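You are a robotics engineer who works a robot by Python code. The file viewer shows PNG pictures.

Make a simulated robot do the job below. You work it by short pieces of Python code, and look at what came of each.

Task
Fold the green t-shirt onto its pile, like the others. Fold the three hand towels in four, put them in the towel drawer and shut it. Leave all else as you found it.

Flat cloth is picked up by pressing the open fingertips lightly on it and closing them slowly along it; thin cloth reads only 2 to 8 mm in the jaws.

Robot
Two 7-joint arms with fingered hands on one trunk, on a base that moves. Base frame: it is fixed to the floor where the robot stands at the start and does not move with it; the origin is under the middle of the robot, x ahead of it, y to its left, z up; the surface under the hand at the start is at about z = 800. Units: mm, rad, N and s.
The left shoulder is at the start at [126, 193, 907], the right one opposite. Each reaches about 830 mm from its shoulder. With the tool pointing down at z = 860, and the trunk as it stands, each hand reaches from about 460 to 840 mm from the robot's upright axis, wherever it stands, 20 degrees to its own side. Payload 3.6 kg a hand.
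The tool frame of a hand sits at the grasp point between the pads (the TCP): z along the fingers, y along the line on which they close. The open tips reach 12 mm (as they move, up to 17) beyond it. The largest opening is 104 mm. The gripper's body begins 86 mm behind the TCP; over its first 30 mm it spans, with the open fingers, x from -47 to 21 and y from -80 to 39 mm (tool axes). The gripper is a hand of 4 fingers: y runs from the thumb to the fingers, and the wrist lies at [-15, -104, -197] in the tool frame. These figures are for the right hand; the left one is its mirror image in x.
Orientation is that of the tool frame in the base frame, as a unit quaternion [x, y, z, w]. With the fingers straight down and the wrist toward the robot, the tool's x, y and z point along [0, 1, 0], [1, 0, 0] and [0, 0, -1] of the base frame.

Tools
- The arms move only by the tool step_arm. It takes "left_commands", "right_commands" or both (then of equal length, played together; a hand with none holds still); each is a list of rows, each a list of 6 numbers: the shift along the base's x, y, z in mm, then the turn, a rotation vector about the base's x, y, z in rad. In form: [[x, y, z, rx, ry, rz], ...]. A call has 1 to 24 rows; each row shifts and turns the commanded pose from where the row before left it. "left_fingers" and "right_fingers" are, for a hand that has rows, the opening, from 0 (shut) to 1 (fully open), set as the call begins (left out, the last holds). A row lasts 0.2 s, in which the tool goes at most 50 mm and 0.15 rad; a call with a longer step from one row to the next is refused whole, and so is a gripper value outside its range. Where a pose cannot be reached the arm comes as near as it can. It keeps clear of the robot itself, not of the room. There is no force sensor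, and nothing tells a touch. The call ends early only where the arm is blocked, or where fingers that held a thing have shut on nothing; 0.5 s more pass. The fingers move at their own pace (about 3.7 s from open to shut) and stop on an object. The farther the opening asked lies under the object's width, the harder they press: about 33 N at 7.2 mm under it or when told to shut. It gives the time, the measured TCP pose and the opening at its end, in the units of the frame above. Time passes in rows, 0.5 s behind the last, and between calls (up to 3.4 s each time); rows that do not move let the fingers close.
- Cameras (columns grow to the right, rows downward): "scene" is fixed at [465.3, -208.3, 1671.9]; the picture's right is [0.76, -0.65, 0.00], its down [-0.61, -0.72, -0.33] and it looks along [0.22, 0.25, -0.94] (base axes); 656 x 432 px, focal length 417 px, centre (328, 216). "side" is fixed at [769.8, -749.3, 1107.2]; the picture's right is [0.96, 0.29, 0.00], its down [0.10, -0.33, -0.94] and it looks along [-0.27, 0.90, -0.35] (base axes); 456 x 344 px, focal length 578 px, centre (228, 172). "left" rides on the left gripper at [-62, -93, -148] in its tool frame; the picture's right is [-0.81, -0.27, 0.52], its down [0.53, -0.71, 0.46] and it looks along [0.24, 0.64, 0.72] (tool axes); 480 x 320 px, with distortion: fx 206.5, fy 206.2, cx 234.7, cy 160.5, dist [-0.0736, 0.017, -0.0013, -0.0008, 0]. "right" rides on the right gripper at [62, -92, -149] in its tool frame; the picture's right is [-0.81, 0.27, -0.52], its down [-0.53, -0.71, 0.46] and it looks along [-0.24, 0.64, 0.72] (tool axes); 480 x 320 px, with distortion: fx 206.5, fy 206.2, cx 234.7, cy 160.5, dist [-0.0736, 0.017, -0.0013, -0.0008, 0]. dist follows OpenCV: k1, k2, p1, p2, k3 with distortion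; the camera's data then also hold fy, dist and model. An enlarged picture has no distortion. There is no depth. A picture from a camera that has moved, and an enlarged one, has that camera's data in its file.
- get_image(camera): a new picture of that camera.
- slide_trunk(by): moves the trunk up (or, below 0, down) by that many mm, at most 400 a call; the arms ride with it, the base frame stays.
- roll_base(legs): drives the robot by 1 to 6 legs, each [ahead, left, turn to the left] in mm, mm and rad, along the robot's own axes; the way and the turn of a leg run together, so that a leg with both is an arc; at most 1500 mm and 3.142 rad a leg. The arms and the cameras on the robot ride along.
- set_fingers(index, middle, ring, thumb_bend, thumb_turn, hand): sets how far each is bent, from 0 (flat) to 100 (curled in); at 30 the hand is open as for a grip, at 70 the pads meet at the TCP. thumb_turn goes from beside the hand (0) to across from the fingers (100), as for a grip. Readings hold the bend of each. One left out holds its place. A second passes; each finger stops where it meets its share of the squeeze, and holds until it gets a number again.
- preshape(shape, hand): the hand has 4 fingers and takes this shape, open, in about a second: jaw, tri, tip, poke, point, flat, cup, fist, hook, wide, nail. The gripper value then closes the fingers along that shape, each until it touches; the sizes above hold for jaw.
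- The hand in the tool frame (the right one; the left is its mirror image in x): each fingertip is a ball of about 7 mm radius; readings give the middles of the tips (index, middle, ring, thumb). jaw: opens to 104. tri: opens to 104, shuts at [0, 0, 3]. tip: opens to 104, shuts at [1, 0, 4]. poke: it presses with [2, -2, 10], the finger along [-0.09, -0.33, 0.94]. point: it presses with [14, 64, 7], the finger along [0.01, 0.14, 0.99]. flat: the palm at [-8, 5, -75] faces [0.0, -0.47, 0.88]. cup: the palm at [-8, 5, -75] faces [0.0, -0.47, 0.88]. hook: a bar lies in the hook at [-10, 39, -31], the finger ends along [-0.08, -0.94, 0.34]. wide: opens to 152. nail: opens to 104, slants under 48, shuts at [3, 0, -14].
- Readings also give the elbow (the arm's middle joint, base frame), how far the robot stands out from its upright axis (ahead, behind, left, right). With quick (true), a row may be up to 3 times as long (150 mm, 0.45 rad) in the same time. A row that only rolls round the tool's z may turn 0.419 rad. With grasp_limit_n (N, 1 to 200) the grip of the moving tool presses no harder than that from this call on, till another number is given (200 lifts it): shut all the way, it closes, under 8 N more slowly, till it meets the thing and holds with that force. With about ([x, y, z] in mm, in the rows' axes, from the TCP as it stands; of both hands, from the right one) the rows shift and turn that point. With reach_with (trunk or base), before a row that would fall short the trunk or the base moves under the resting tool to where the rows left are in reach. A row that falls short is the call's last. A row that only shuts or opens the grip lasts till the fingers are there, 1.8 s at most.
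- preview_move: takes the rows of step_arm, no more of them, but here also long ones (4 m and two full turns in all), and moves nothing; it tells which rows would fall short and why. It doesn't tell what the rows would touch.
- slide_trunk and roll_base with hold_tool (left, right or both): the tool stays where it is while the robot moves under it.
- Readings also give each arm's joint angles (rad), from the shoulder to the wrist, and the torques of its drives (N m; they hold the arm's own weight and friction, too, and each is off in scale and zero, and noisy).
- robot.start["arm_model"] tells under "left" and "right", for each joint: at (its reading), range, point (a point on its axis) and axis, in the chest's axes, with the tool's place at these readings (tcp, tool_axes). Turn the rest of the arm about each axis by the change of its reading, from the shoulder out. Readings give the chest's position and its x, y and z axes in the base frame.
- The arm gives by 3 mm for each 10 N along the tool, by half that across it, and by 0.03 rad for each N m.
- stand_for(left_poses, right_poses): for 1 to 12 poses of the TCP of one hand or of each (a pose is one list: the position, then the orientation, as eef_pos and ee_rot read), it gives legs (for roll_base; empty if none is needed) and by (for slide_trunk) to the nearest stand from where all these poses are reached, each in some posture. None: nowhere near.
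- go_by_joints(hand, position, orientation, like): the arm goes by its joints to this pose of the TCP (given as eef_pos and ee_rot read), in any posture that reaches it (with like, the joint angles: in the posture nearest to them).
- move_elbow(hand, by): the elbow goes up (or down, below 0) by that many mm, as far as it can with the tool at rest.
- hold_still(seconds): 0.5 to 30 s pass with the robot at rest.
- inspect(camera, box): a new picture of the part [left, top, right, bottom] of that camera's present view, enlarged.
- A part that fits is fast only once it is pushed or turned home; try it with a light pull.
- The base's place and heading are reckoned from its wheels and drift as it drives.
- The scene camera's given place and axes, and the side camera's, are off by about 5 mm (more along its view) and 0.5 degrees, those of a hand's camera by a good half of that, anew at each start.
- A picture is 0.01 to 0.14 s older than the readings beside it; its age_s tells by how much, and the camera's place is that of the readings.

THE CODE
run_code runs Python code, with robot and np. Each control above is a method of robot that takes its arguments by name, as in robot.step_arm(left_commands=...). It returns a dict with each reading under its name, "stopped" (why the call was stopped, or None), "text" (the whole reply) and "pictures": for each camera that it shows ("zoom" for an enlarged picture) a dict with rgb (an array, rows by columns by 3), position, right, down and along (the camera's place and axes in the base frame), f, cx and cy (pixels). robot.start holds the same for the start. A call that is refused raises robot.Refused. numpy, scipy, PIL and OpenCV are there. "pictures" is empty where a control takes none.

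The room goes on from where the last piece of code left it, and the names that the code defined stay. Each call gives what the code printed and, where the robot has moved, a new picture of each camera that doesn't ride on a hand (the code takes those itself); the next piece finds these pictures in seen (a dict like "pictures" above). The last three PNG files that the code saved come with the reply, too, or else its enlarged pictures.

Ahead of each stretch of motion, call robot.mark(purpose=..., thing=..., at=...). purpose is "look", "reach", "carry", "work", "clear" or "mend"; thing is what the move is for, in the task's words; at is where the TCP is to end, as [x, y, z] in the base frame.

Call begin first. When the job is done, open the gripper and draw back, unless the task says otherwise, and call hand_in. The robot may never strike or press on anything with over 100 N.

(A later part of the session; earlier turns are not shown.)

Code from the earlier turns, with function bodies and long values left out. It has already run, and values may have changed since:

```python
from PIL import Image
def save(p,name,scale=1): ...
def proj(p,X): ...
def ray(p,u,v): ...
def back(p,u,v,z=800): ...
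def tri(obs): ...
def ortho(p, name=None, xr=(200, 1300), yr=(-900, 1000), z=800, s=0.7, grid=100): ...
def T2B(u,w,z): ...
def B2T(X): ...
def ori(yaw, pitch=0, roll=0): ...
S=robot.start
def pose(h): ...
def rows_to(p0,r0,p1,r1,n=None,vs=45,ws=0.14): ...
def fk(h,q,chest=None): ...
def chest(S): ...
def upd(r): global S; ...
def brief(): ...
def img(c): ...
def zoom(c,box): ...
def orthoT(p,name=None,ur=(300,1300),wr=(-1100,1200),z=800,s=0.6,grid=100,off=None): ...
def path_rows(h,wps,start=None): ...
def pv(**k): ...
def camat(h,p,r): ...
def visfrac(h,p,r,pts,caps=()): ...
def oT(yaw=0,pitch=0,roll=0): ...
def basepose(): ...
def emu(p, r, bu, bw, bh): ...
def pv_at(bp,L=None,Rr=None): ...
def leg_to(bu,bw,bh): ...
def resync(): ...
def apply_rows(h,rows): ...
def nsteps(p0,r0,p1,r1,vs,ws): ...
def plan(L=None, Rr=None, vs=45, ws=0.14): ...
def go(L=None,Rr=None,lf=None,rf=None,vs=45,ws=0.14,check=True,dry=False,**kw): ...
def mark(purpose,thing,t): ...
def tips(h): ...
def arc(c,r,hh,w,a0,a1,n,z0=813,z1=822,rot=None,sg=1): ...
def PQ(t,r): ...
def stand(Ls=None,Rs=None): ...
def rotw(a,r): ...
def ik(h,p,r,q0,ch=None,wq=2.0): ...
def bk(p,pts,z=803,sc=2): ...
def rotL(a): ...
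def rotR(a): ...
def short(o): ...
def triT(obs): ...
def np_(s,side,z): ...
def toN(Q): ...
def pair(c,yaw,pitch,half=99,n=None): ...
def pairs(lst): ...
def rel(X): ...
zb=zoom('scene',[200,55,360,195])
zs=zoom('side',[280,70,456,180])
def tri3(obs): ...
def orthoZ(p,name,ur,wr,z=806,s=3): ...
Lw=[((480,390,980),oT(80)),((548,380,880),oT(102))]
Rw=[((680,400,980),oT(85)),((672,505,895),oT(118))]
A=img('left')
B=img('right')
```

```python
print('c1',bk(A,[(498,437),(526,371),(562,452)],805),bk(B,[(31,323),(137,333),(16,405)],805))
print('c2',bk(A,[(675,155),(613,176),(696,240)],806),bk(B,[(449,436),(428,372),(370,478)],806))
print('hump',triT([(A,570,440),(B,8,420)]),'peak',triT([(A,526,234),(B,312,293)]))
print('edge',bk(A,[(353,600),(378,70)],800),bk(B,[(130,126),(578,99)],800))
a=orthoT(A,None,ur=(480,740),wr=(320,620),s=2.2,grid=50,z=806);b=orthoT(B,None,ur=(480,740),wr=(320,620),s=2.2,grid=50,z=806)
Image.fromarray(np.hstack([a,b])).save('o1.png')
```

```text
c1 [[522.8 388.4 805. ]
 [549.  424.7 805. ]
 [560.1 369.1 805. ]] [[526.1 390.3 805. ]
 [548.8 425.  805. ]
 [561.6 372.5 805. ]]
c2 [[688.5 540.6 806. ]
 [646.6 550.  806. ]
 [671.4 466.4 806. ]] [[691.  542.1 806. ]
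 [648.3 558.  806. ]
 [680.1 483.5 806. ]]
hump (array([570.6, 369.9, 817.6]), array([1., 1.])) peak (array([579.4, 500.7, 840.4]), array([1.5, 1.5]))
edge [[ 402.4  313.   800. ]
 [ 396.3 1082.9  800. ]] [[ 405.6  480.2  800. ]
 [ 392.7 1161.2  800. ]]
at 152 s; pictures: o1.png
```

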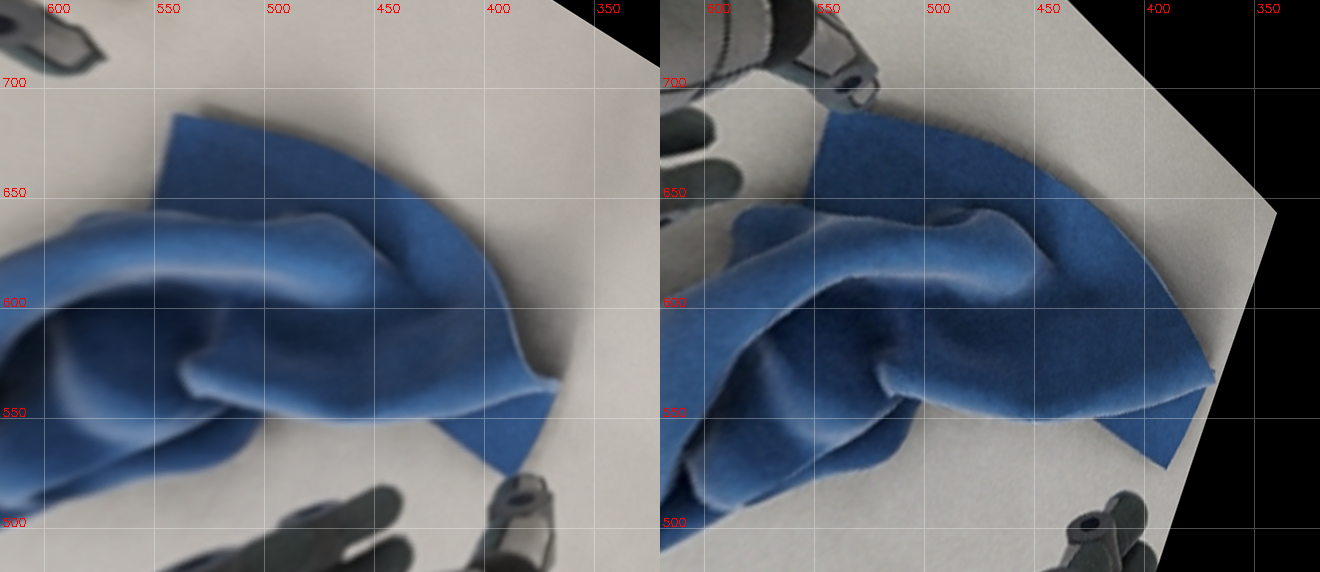

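```python
mark('reach','blue hand towel',(662,524,813))
go([((539,392,845),oT(102,1)),((541,393,821),None,2),((553,395,820),None,2),((553,395,812.5),None,2)],[((668,527,850),oT(119,1)),((666,526,828),None,2),((662,524,821),None,2),((662,524,812.5),None,2)])
A=zoom('left',[190,130,330,260]);save(A,'z1.png',2)
go([((553,395,812.5),None,8)],[((662,524,812.5),None,8)],lf=0,rf=0)
mark('work','blue hand towel',(621,364,1300))
go([((545,390,860),None,3)],[((672,515,860),None,3)])
print(S['left_fingertips'],S['right_fingertips'])
A=img('left');B=img('right');save(A,'left.png',2);save(B,'right.png',2)
```

```text
left at [553.  395.2 814.6] err [0.  0.2 2.1] ang 0.3 open 28.2
right at [663.3 524.8 815.7] err [1.3 0.8 3.2] ang 0.3 open 33.0
left at [553.  396.  813.9] err [-0.   1.   1.4] ang 0.3 open 0.0
right at [663.4 525.5 815.6] err [1.4 1.5 3.1] ang 0.4 open 0.0
left at [544.3 390.2 859.3] err [-0.7  0.2 -0.7] ang 0.1 open 0.0
right at [673.  515.5 859.4] err [ 1.   0.5 -0.6] ang 0.1 open 0.0
[[-5.8, 4.4, 5.1], [11.1, 3.7, 3.6], [27.6, 3.1, 1.3], [1.5, -1.9, 1.9]] [[6.9, 1.8, 3.5], [-10.3, 2.8, 3.6], [-28.4, 3.1, 1.0], [-1.1, 3.0, 0.8]]
at 158 s; pictures: scene, side, z1.png, left.png, right.png
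```

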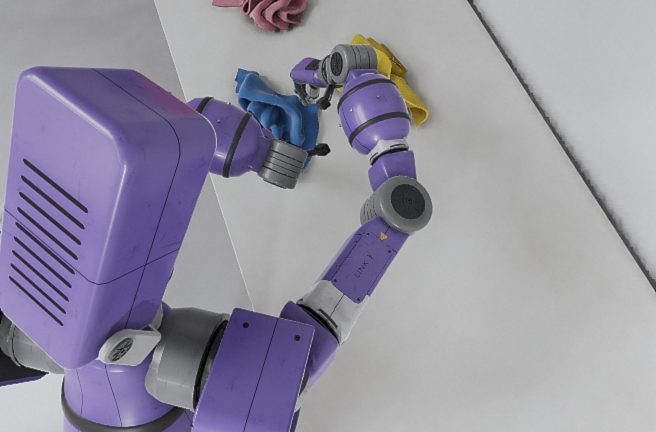

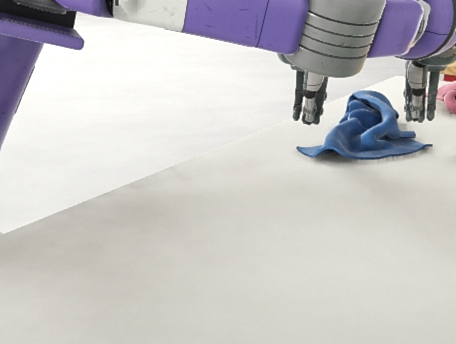

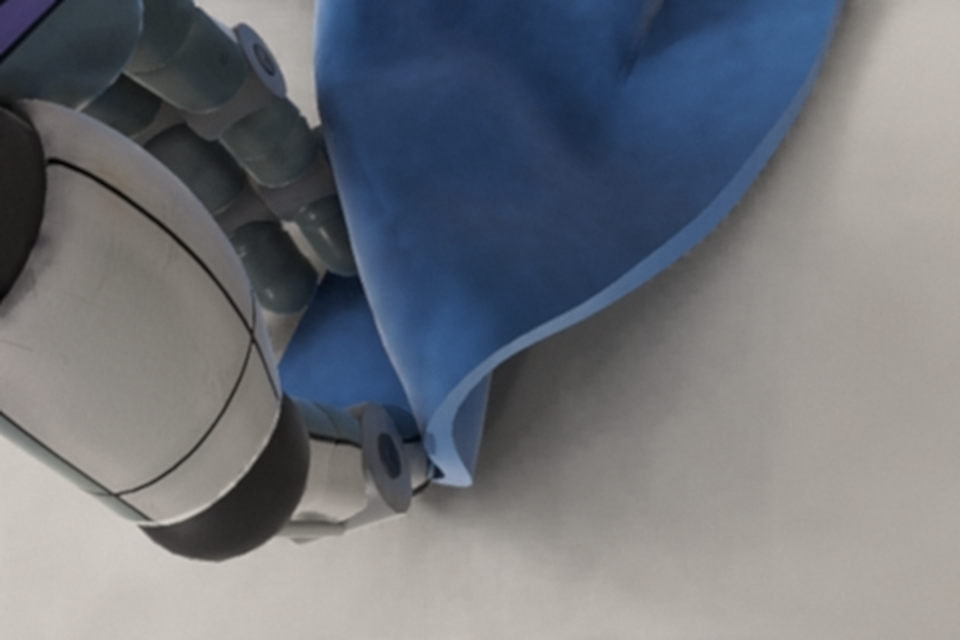

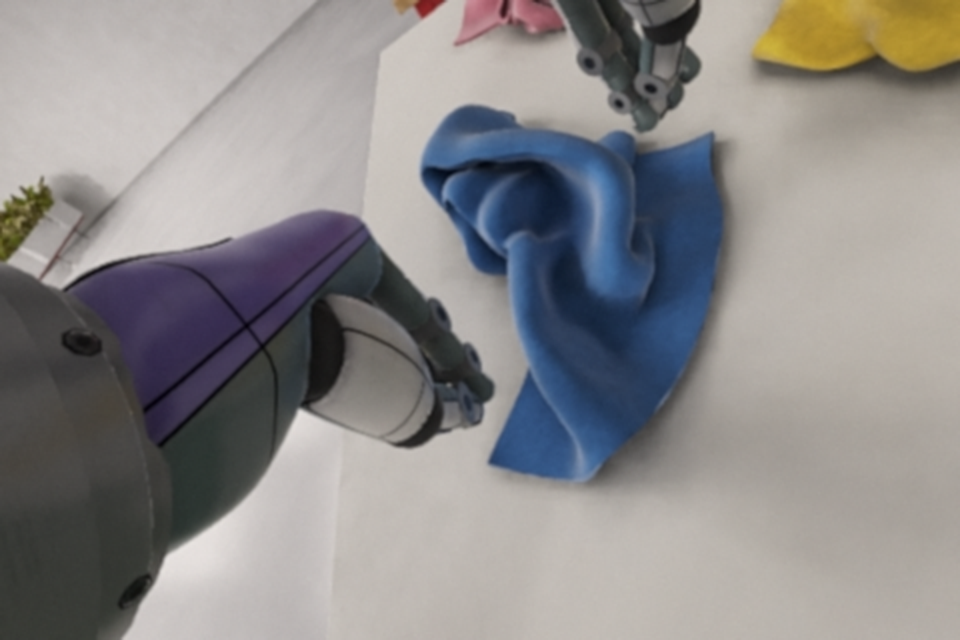

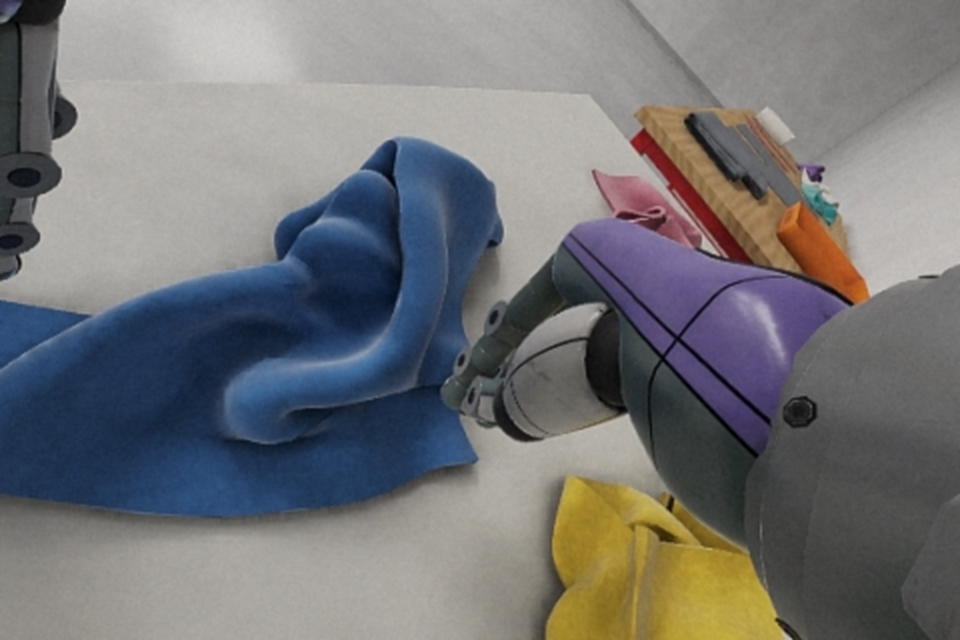

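```python
a=orthoT(A,None,ur=(480,740),wr=(320,620),s=2.2,grid=50,z=805);b=orthoT(B,None,ur=(480,740),wr=(320,620),s=2.2,grid=50,z=805)
Image.fromarray(np.hstack([a,b])).save('o1.png')
print('c1',bk(A,[(488,462),(528,372),(583,480)],805),'c2',bk(A,[(713,131),(636,152)],805),bk(B,[(478,461),(445,392)],805),triT([(A,713,131),(B,478,461)]))
print('peak',triT([(A,518,234),(B,290,259)]),'rollend',triT([(A,612,298),(B,232,392)]))
save(zoom('side',[280,70,456,180]),'z1.png',3)
```

```text
c1 [[520.4 379.3 805. ]
 [553.  423.7 805. ]
 [569.7 358.3 805. ]] c2 [[704.7 537.5 805. ]
 [660.5 553.5 805. ]] [[707.6 538.7 805. ]
 [664.6 547.5 805. ]] (array([707.6, 542.3, 800.3]), array([1.2, 1.2]))
peak (array([577.1, 488.4, 846.1]), array([1.3, 1.3])) rollend (array([610.2, 449.5, 805.9]), array([0.9, 0.9]))
at 159 s; pictures: o1.png, z1.png
```

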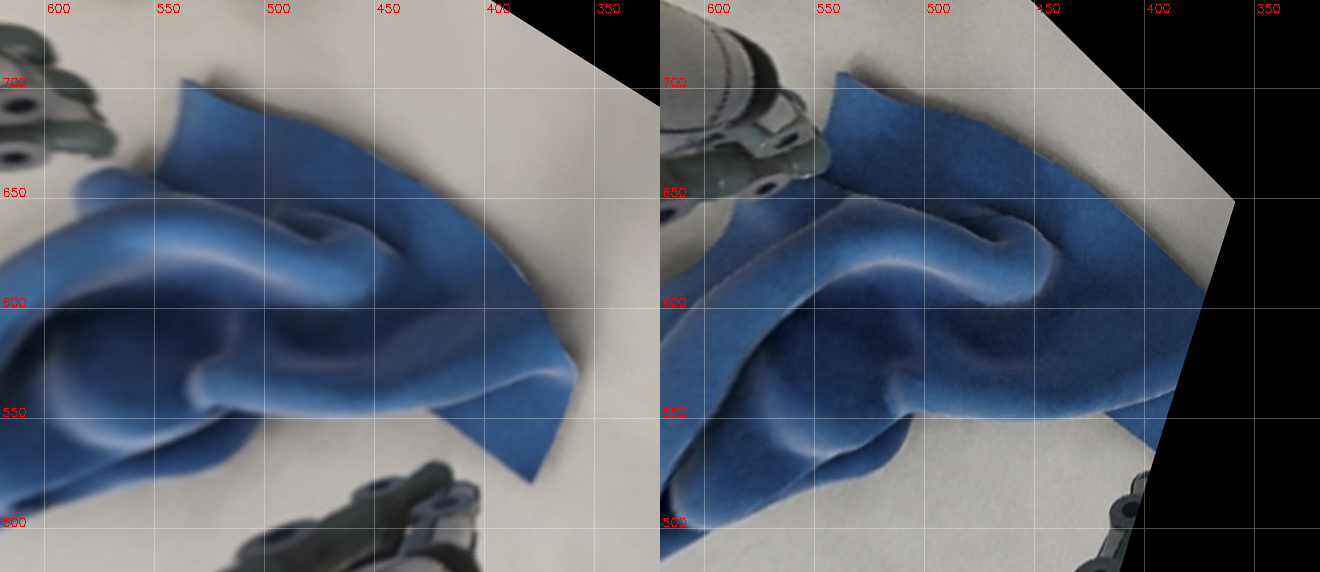

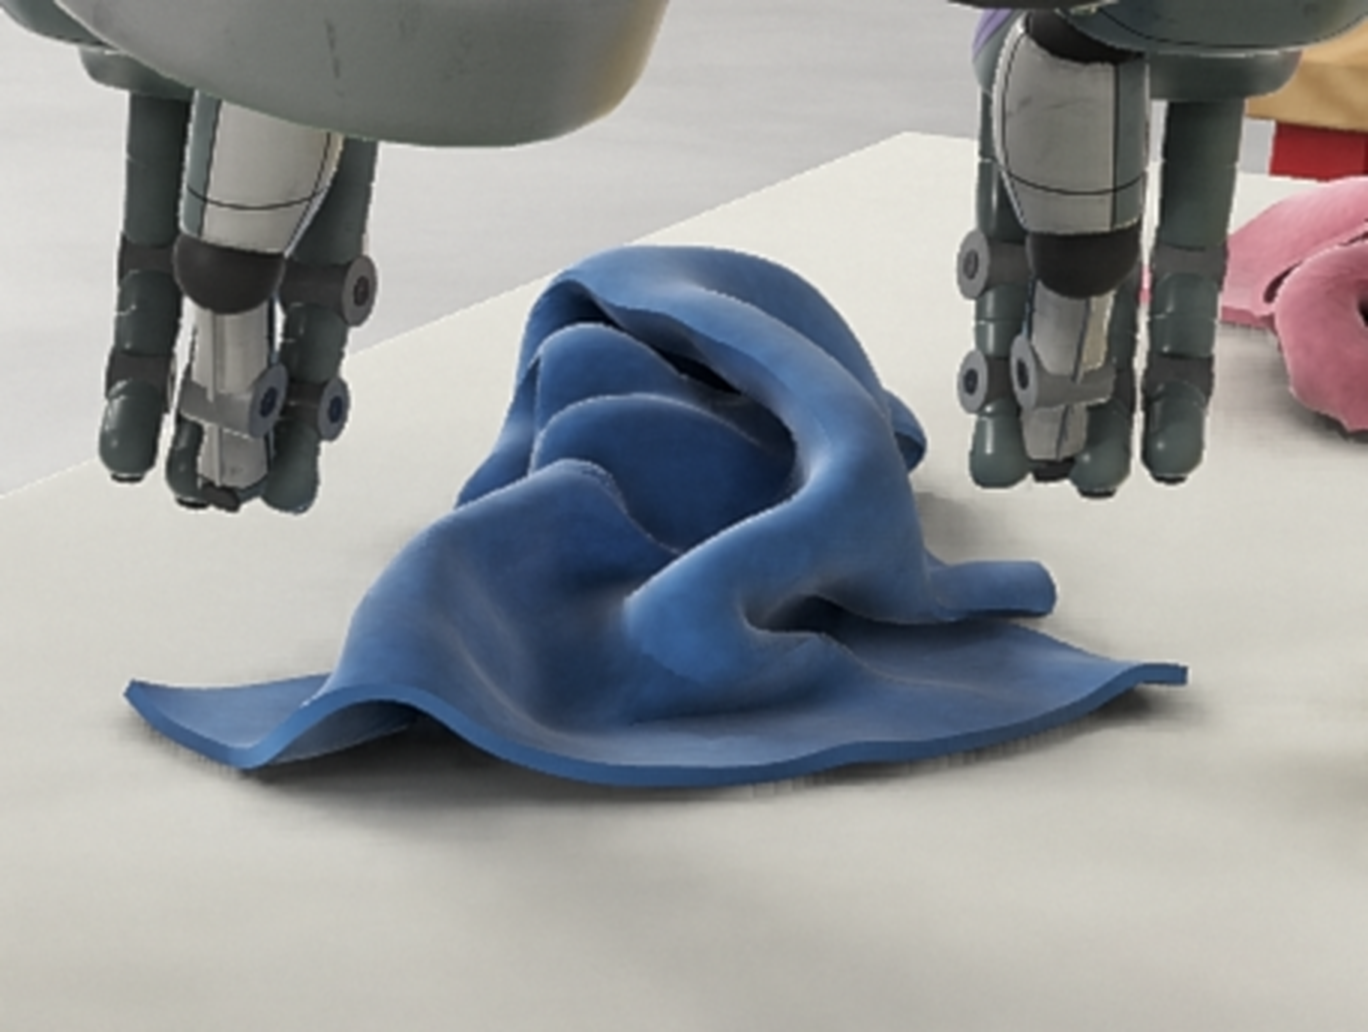

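```python
def by_tip(t,r,tip):
    return (tuple(np.array(t,float)-B2T(r.apply(np.array(tip,float)))),r)
TH55=(0,-35,3)
def th(u,w,z,yaw,pitch,n=None,tip=TH55): return by_tip((u,w,z),oT(yaw,pitch),tip)+((n,) if n else ())
mark('mend','blue hand towel',(752,318,830))
Lw=[th(530,381,850,90,28,7),th(532,383,825,90,28,2),th(532,383,809.5,90,28,3)]
Rw=[th(693,527,850,105,25,7),th(693,527,825,105,25,2),th(693,527,809.5,105,25,3)]
go(Lw,Rw,lf=0.53,rf=0.53);print(tips('left').round(1),tips('right').round(1))
A=img('left');B=img('right');save(A,'left.png',2);save(B,'right.png',2);brief()
```

```text
left at [532.3 412.  830.2] err [ 0.3 -0.5  1.6] ang 0.2 open 54.8
right at [686.2 557.1 829.7] err [1.1 0.7 2.7] ang 0.2 open 54.2
[[538.7 444.6 842.9]
 [521.7 444.5 842.7]
 [504.4 443.2 846.6]
 [532.  383.2 811.1]] [[671.9 586.1 840.3]
 [688.8 592.2 840.8]
 [704.7 595.1 844.5]
 [694.2 528.  812.7]]
left T [532.3 412.  830.2] B [638.9, 211.8, 830.2] open 54.8 q [ 2.14 -0.12 -2.09  1.76  0.83 -2.    2.52] elb [ 344.  409. 1099.]
right T [686.2 557.1 829.7] B [832.3, 297.5, 829.7] open 54.2 q [ 1.62  0.54 -1.09  1.14  1.68 -0.58 -0.67] elb [693. 105. 983.]
base [228.4, -61.4, 0.638] chest [276.4, -25.0, 1120.1] [0.6803, 0.5054, -0.5308] trunk [-341.0, 196.0] out [760.0, 280.0, 260.0, 410.0] clock 161.7
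at 162 s; pictures: scene, side, left.png, right.png
```

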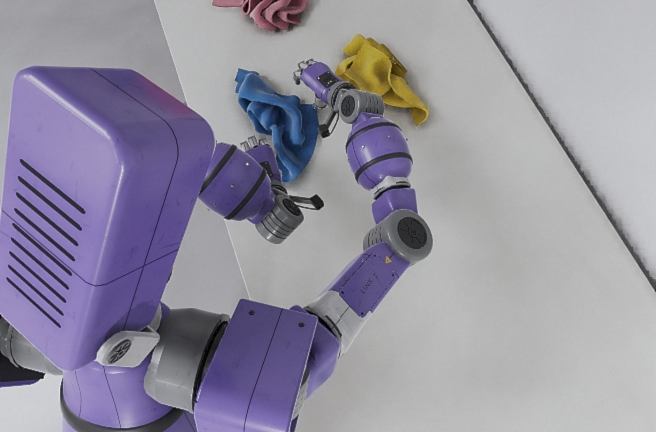

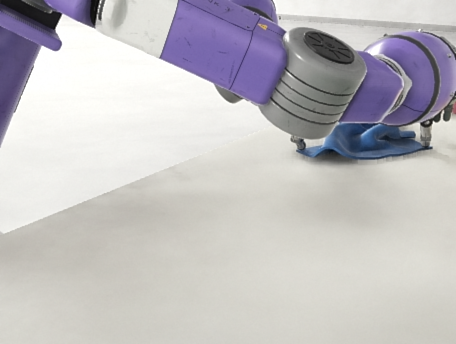

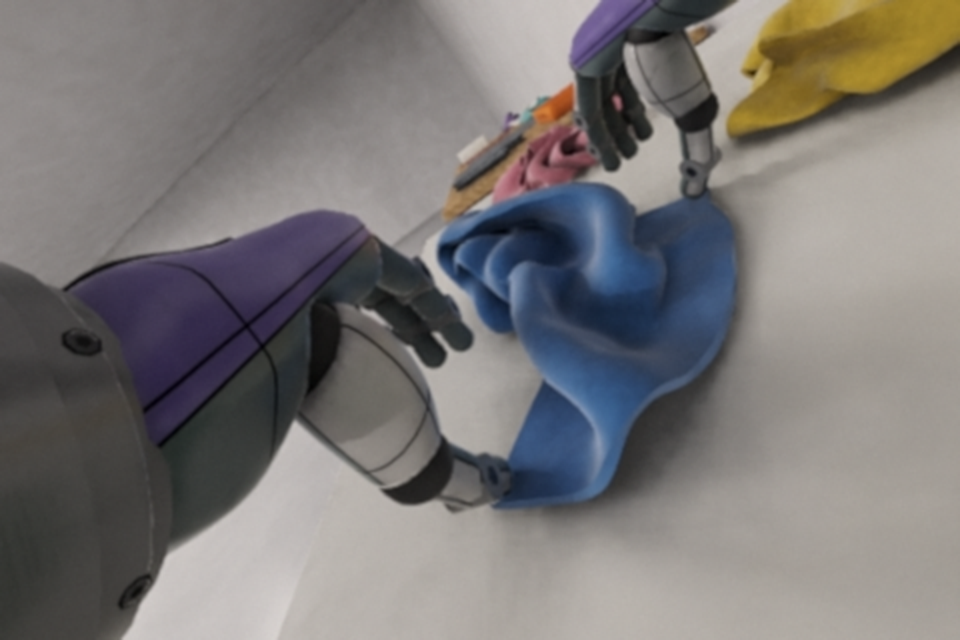

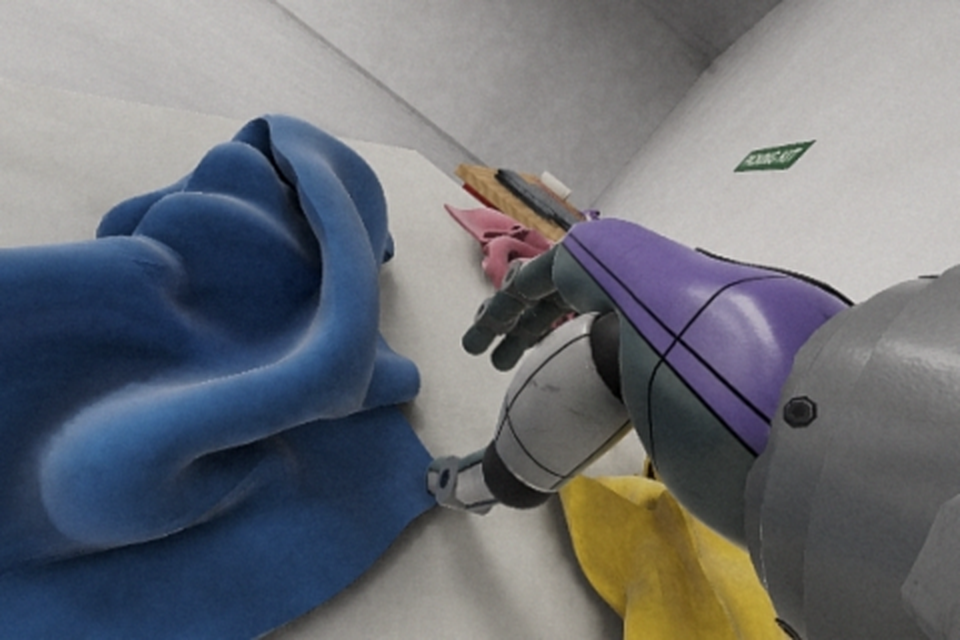

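```python
Lw=[th(505,365,809.5,85,26,5),th(478,355,809.5,78,24,6)]
Rw=[th(745,440,809.5,95,25,5),th(744,310,809.5,80,24,6)]
if go(Lw,Rw,dry=True):
    go(Lw,Rw);brief()
    A=img('left');B=img('right');save(A,'left.png',2);save(B,'right.png',2)
```

```text
11 ['every row is in reach']
left at [484.4 384.8 828.4] err [-0.  -0.2  1.9] ang 0.3 open 56.0
right at [750.1 342.6 829.7] err [0.7 2.3 3.2] ang 0.2 open 55.5
left T [484.4 384.8 828.4] B [584.7, 202.1, 828.4] open 56.0 q [ 2.18  0.01 -2.12  2.12  0.74 -1.99  2.57] elb [ 312.  438. 1109.]
right T [750.1 342.6 829.7] B [821.3, 74.0, 829.7] open 55.5 q [ 1.14  1.25 -0.88  1.98  0.69 -0.43  0.59] elb [ 723. -118. 1017.]
base [228.4, -61.4, 0.638] chest [276.7, -24.4, 1118.6] [0.6795, 0.5048, -0.5324] trunk [-341.0, 196.0] out [620.0, 280.0, 260.0, 550.0] clock 164.4
at 164 s; pictures: scene, side, left.png, right.png
```

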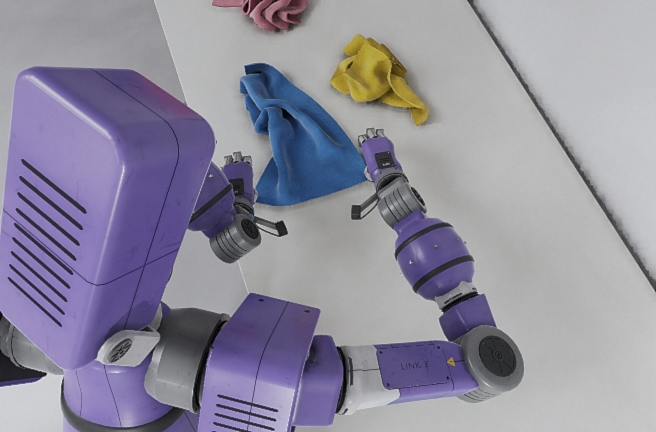

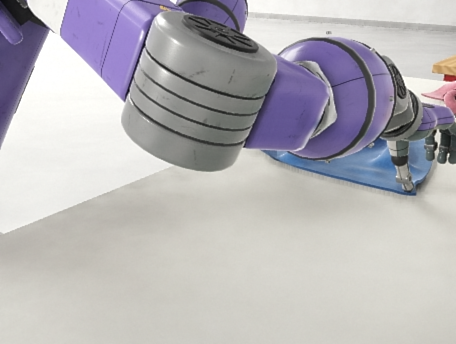

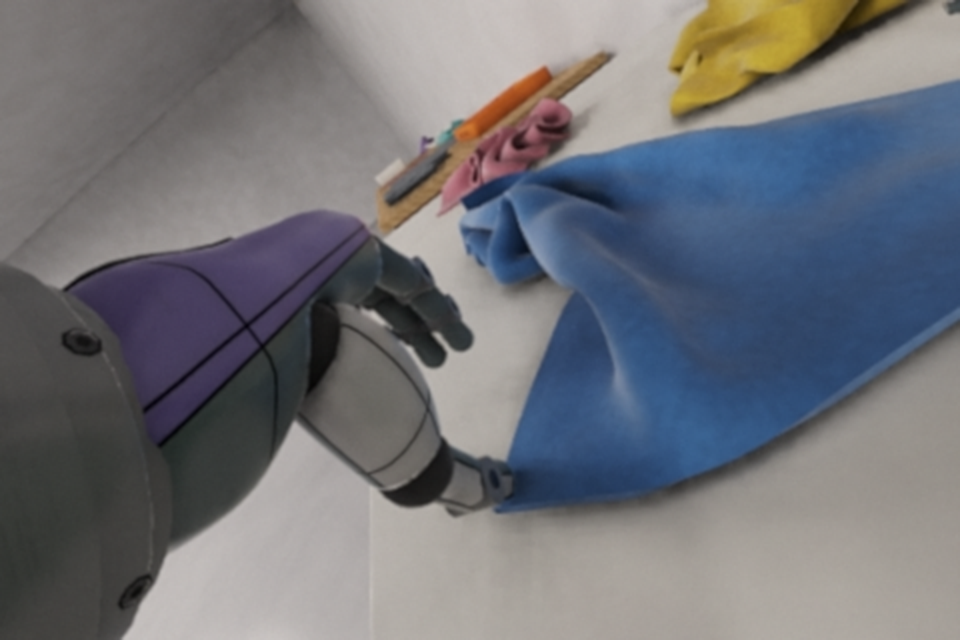

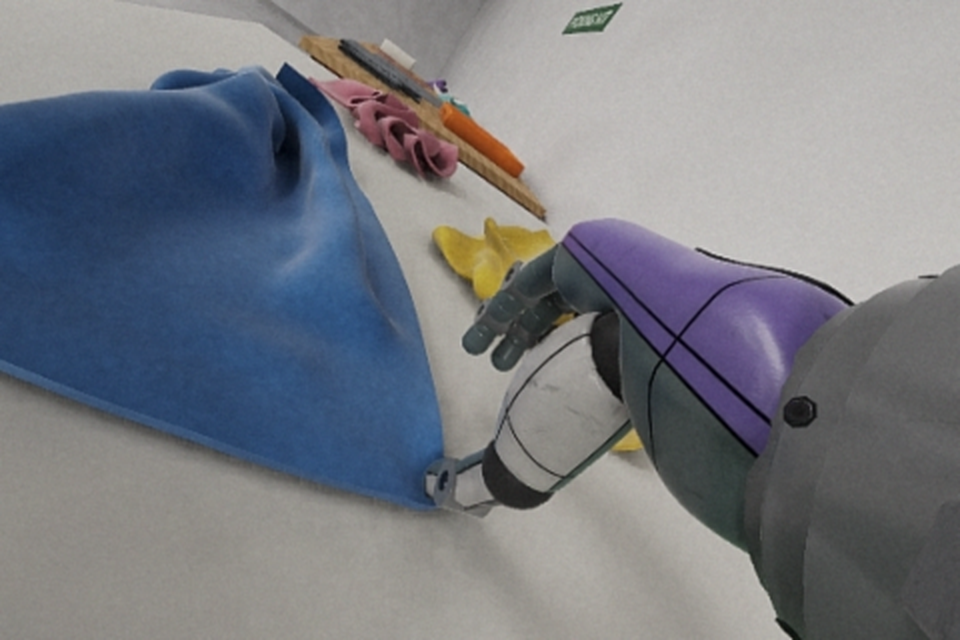

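```python
a=orthoT(A,None,ur=(440,800),wr=(270,520),s=2.4,grid=50,z=805);b=orthoT(B,None,ur=(440,800),wr=(270,520),s=2.4,grid=50,z=805)
Image.fromarray(np.hstack([a,b])).save('o1.png')
z1=zoom('scene',[220,50,390,220]);orthoZ(z1,'o2.png',(440,800),(270,760),z=805,s=2.4)
print(tips('left').round(1),tips('right').round(1))
```

```text
[[497.5 416.3 838.7]
 [480.9 419.7 838.5]
 [463.7 422.2 842.4]
 [478.1 354.5 811.2]] [[749.4 375.  839.9]
 [767.3 373.5 840.4]
 [782.9 369.5 844.1]
 [744.7 311.1 811.5]]
at 164 s; pictures: o1.png, o2.png
```

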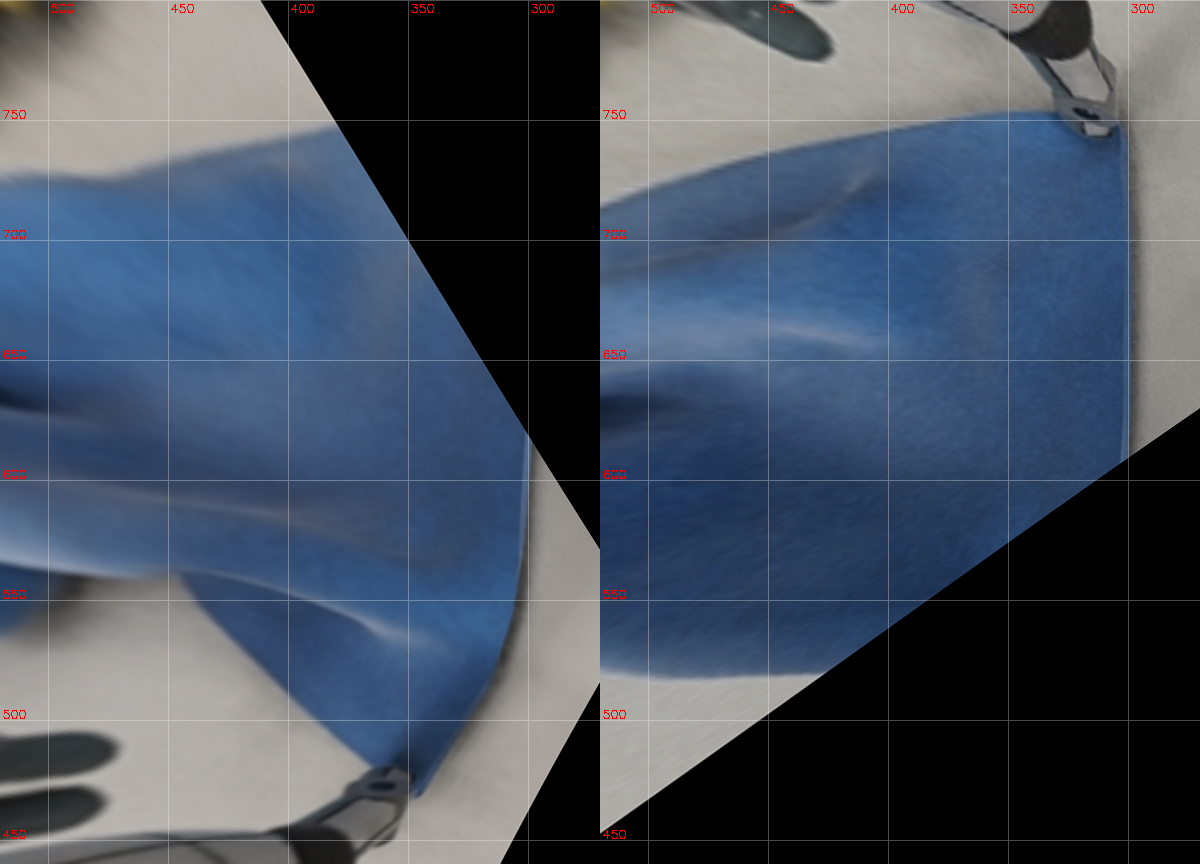

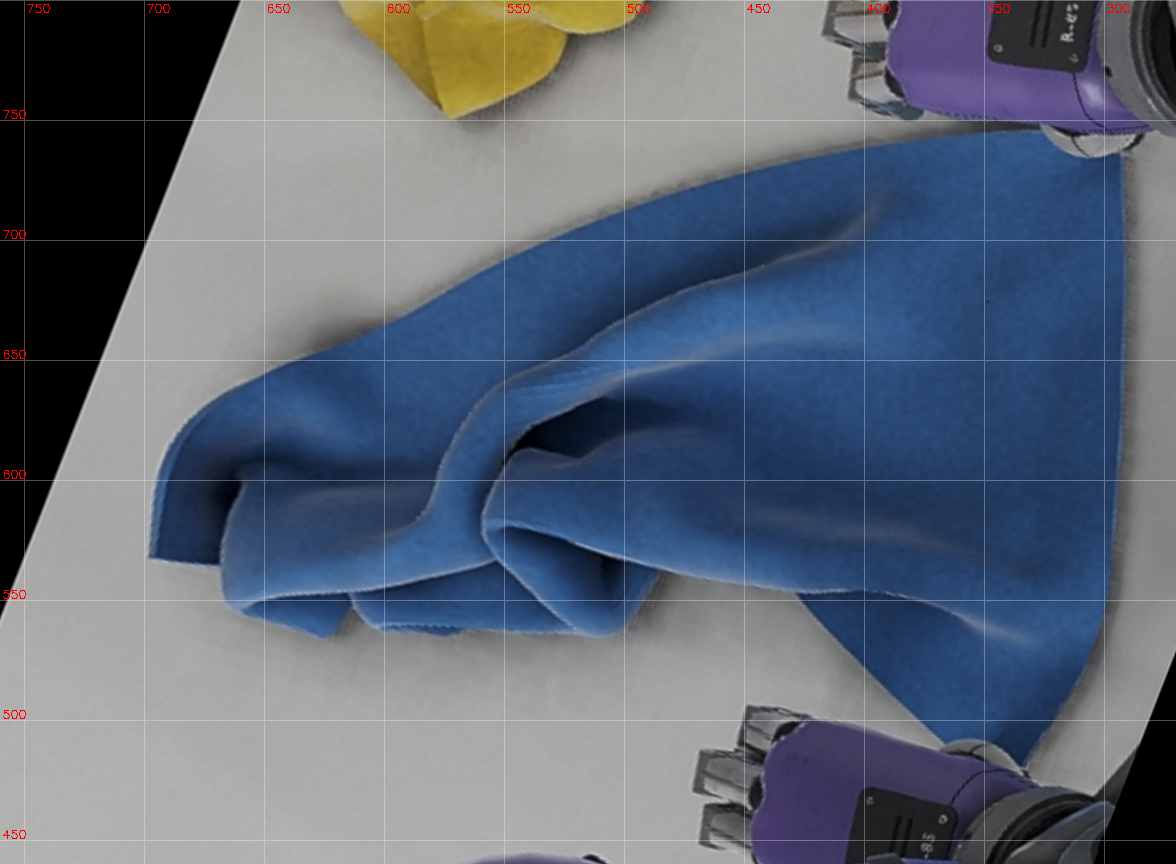

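```python
def dirv(y): return np.array([np.cos(np.radians(y)),np.sin(np.radians(y)),0])
def P3(p,z): return (p[0],p[1],z)
gl=np.array([512,366,0.]);gr=np.array([730,344,0.])
mark('reach','blue hand towel',(730,344,812))
go([((488,385,842),oT(74,20),2),(P3(gl,830),oT(50,1),4),(P3(gl,811.5),None,3)],[((748,342,842),oT(82,20),2),(P3(gr,830),oT(92,1),4),(P3(gr,811.5),None,3)])
gl2=gl+25*dirv(50);gr2=gr+25*dirv(92)
go([(P3(gl2,811.5),None,10),(P3(gl2,811.5),None,3)],[(P3(gr2,811.5),None,10),(P3(gr2,811.5),None,3)],lf=0,rf=0)
print(S['left_fingertips'],S['right_fingertips'])
save(zoom('left',[170,110,380,250]),'z1.png',2)
mark('work','blue hand towel',(621,364,1300))
go([(P3(gl2,860),None,3)],[(P3(gr2,860),None,3)])
print(S['left_fingertips'],S['right_fingertips'])
A=img('left');B=img('right');save(A,'left.png',2);save(B,'right.png',2)
```

```text
left at [512.2 366.1 814.2] err [0.2 0.1 2.7] ang 0.2 open 55.5
right at [730.9 345.8 815.4] err [0.9 1.8 3.9] ang 0.2 open 55.8
left at [528.4 385.  813.9] err [ 0.4 -0.2  2.4] ang 0.3 open 0.0
right at [728.8 371.2 815.6] err [-0.3  2.2  4.1] ang 0.2 open 1.0
[[-6.5, 0.1, 3.1], [9.6, -1.0, 3.0], [27.7, 0.1, 1.2], [-1.3, -13.7, 2.3]] [[5.4, 1.8, 2.7], [-11.6, 1.4, 2.9], [-27.8, -0.4, 0.2], [-2.1, -17.2, 3.2]]
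left at [528.6 386.  859.5] err [ 0.5  0.8 -0.5] ang 0.1 open 0.0
right at [729.2 369.8 859.7] err [ 0.   0.8 -0.3] ang 0.2 open 0.0
[[-5.9, 0.9, 3.8], [11.1, -2.6, 3.2], [27.9, 0.2, -0.3], [0.2, -13.1, 2.9]] [[7.2, 0.4, 4.2], [-9.3, 2.4, 4.5], [-27.8, -0.4, 0.2], [-1.5, -15.2, 2.6]]
at 172 s; pictures: scene, side, z1.png, left.png, right.png
```

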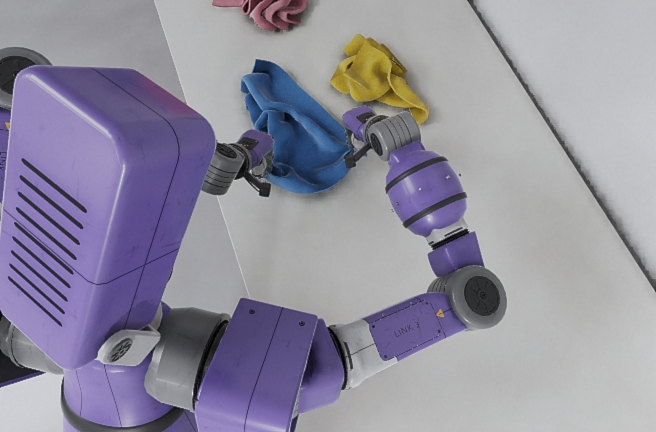

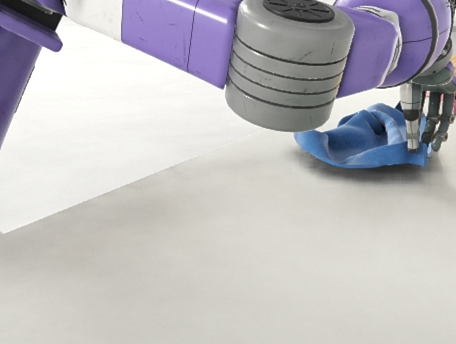

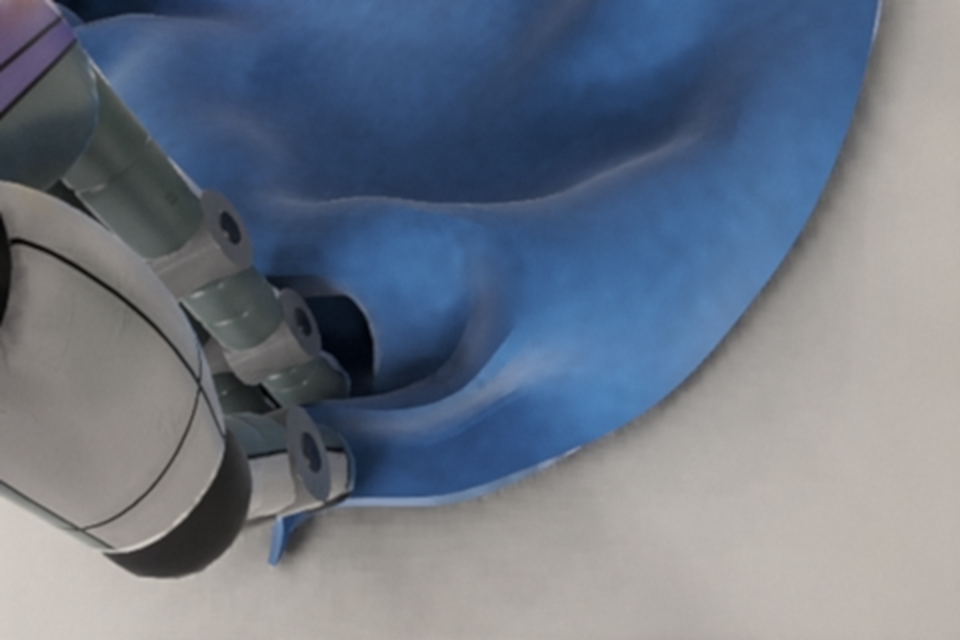

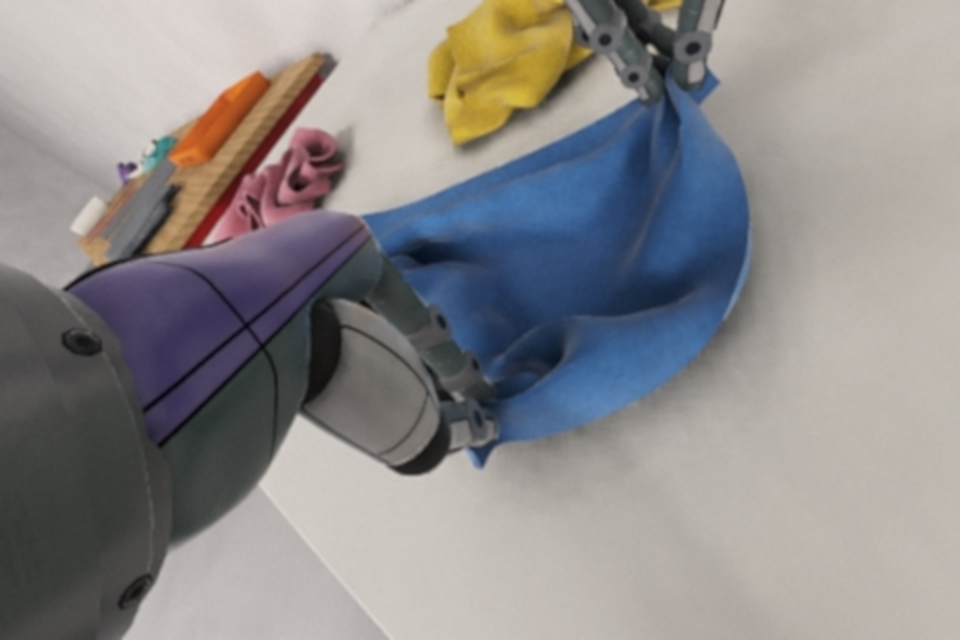

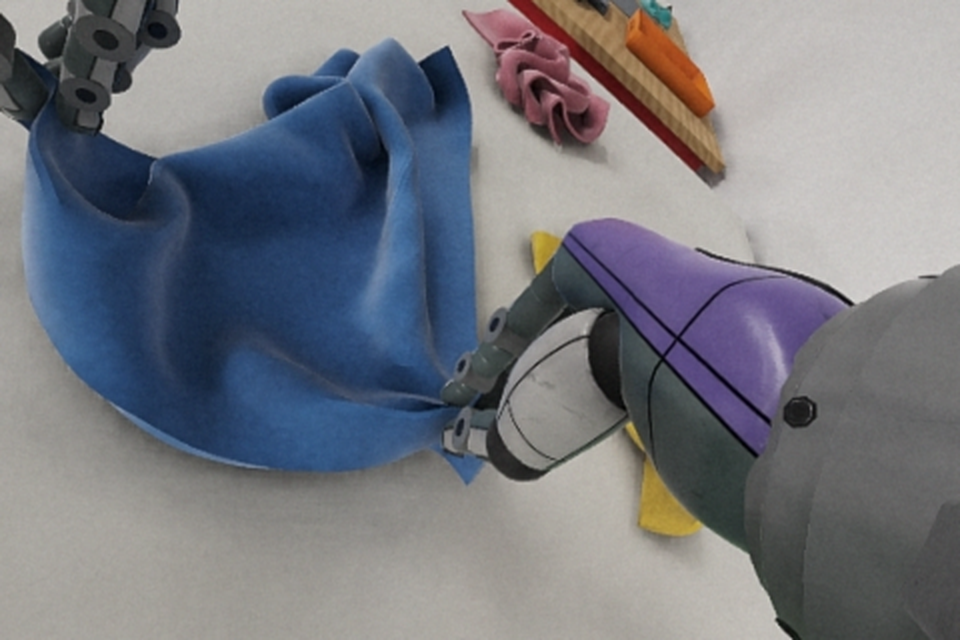

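```python
Lw,Rw=pairs([((615,395,950),78,3,116,4),((585,420,1100),66,8,121,5),((555,445,1230),58,14,123,4),((545,450,1310),56,20,123,3)])
if go(Lw,Rw,dry=True):
    go(Lw,Rw);brief()
    print(S['left_fingertips'],S['right_fingertips'])
    A=img('left');B=img('right');save(A,'left.png',2);save(B,'right.png',2)
```

```text
16 ['every row is in reach']
left at [ 444.1  518.9 1309.6] err [ 1.   0.1 -0.4] ang 0.2 open 0.0
right at [ 646.1  381.9 1309.6] err [-0.8  0.7 -0.4] ang 0.2 open 0.0
left T [ 444.1  518.9 1309.6] B [591.2, 341.9, 1309.6] open 0.0 q [ 2.81  0.58 -1.27  1.6   1.31 -1.69  0.96] elb [ 114.  448. 1288.]
right T [ 646.1  381.9 1309.6] B [736.3, 145.6, 1309.6] open 0.0 q [ 2.61  0.58 -0.98  1.62  1.15 -1.86  0.85] elb [ 696.   86. 1250.]
base [228.4, -61.4, 0.638] chest [277.2, -24.5, 1119.6] [0.6797, 0.5051, -0.5319] trunk [-341.0, 196.0] out [570.0, 280.0, 420.0, 420.0] clock 175.3
[[-7.4, 1.4, 3.8], [11.1, -2.6, 3.2], [27.9, 0.2, -0.3], [-0.4, -12.4, 2.3]] [[7.2, 0.4, 4.2], [-10.6, 3.3, 4.8], [-27.8, -0.4, 0.2], [-4.0, -14.7, 2.7]]
at 175 s; pictures: scene, side, left.png, right.png
```

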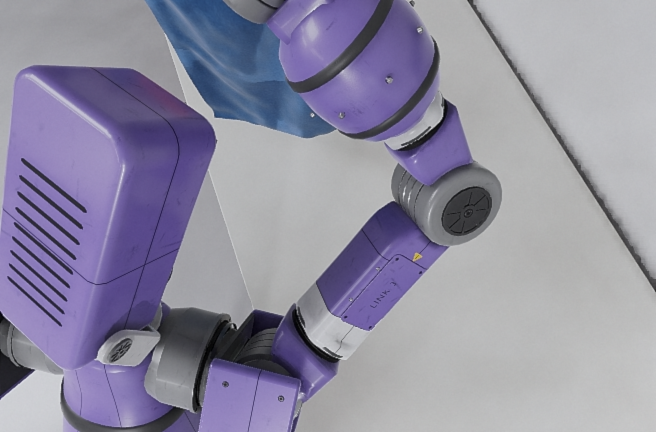

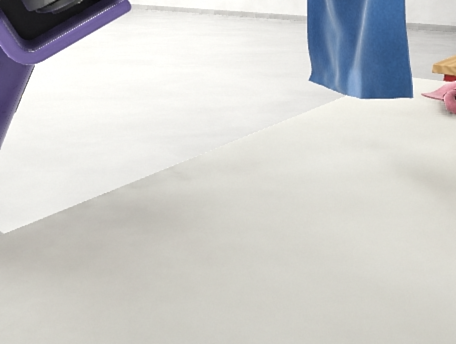

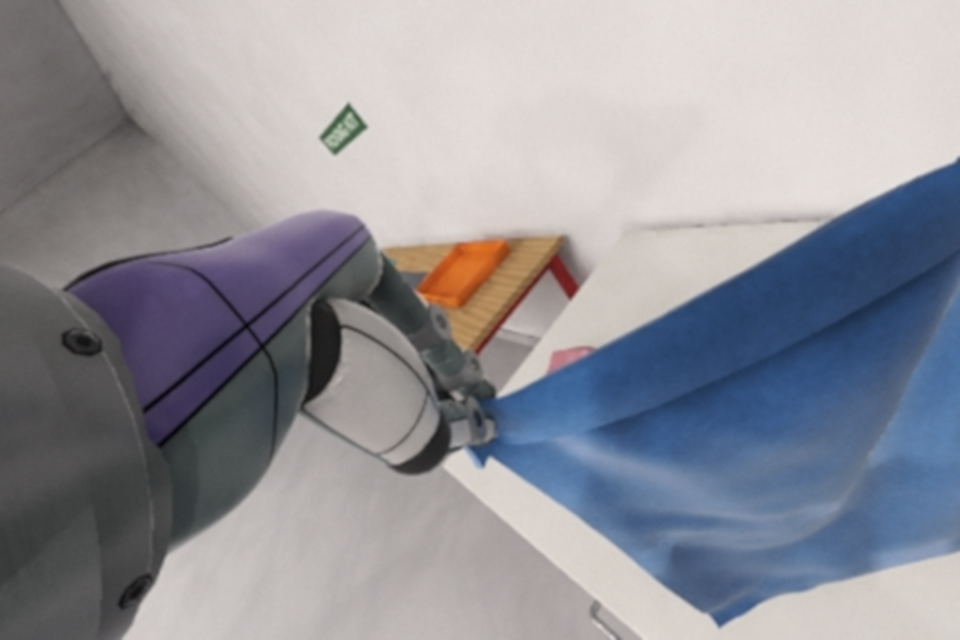

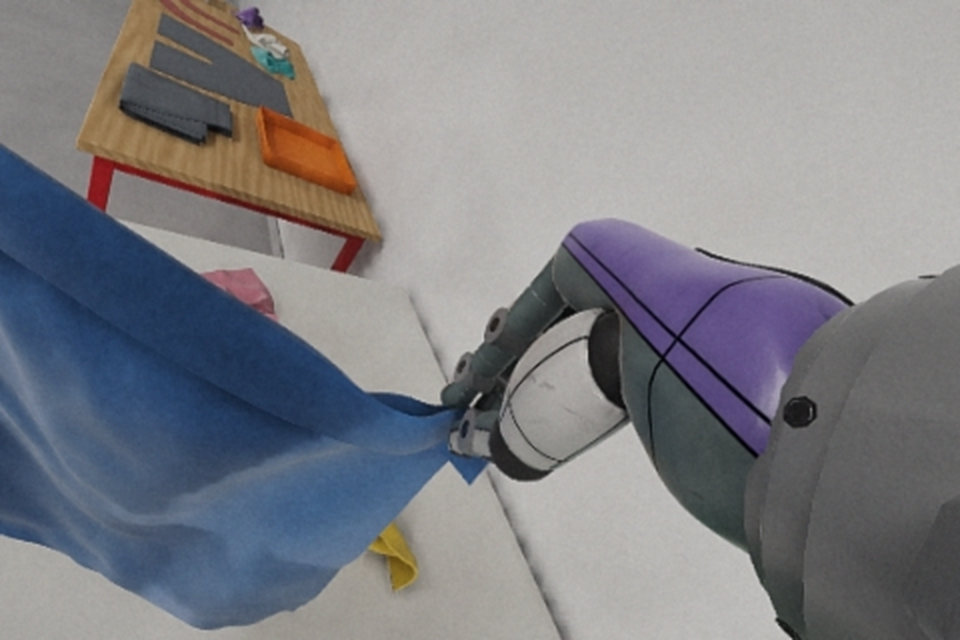

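```python
sc,sd=seen['scene'],seen['side']
print('BL',tri3([(sc,217,118,1),(sd,309,80,1),(A,720,627,2)]),'BR',tri3([(sc,306,137,1),(sd,412,97,1),(B,292,612,2)]))
save(zoom('side',[280,0,456,130]),'z1.png',2)
save(zoom('scene',[130,0,380,165]),'z2.png',2)
```

```text
BL (array([459.3, 519.8, 888.4]), array([7.3, 5.4, 5.4])) BR (array([676.2, 390.8, 915. ]), array([49.8, 19.2, 33.4]))
at 179 s; pictures: z1.png, z2.png
```

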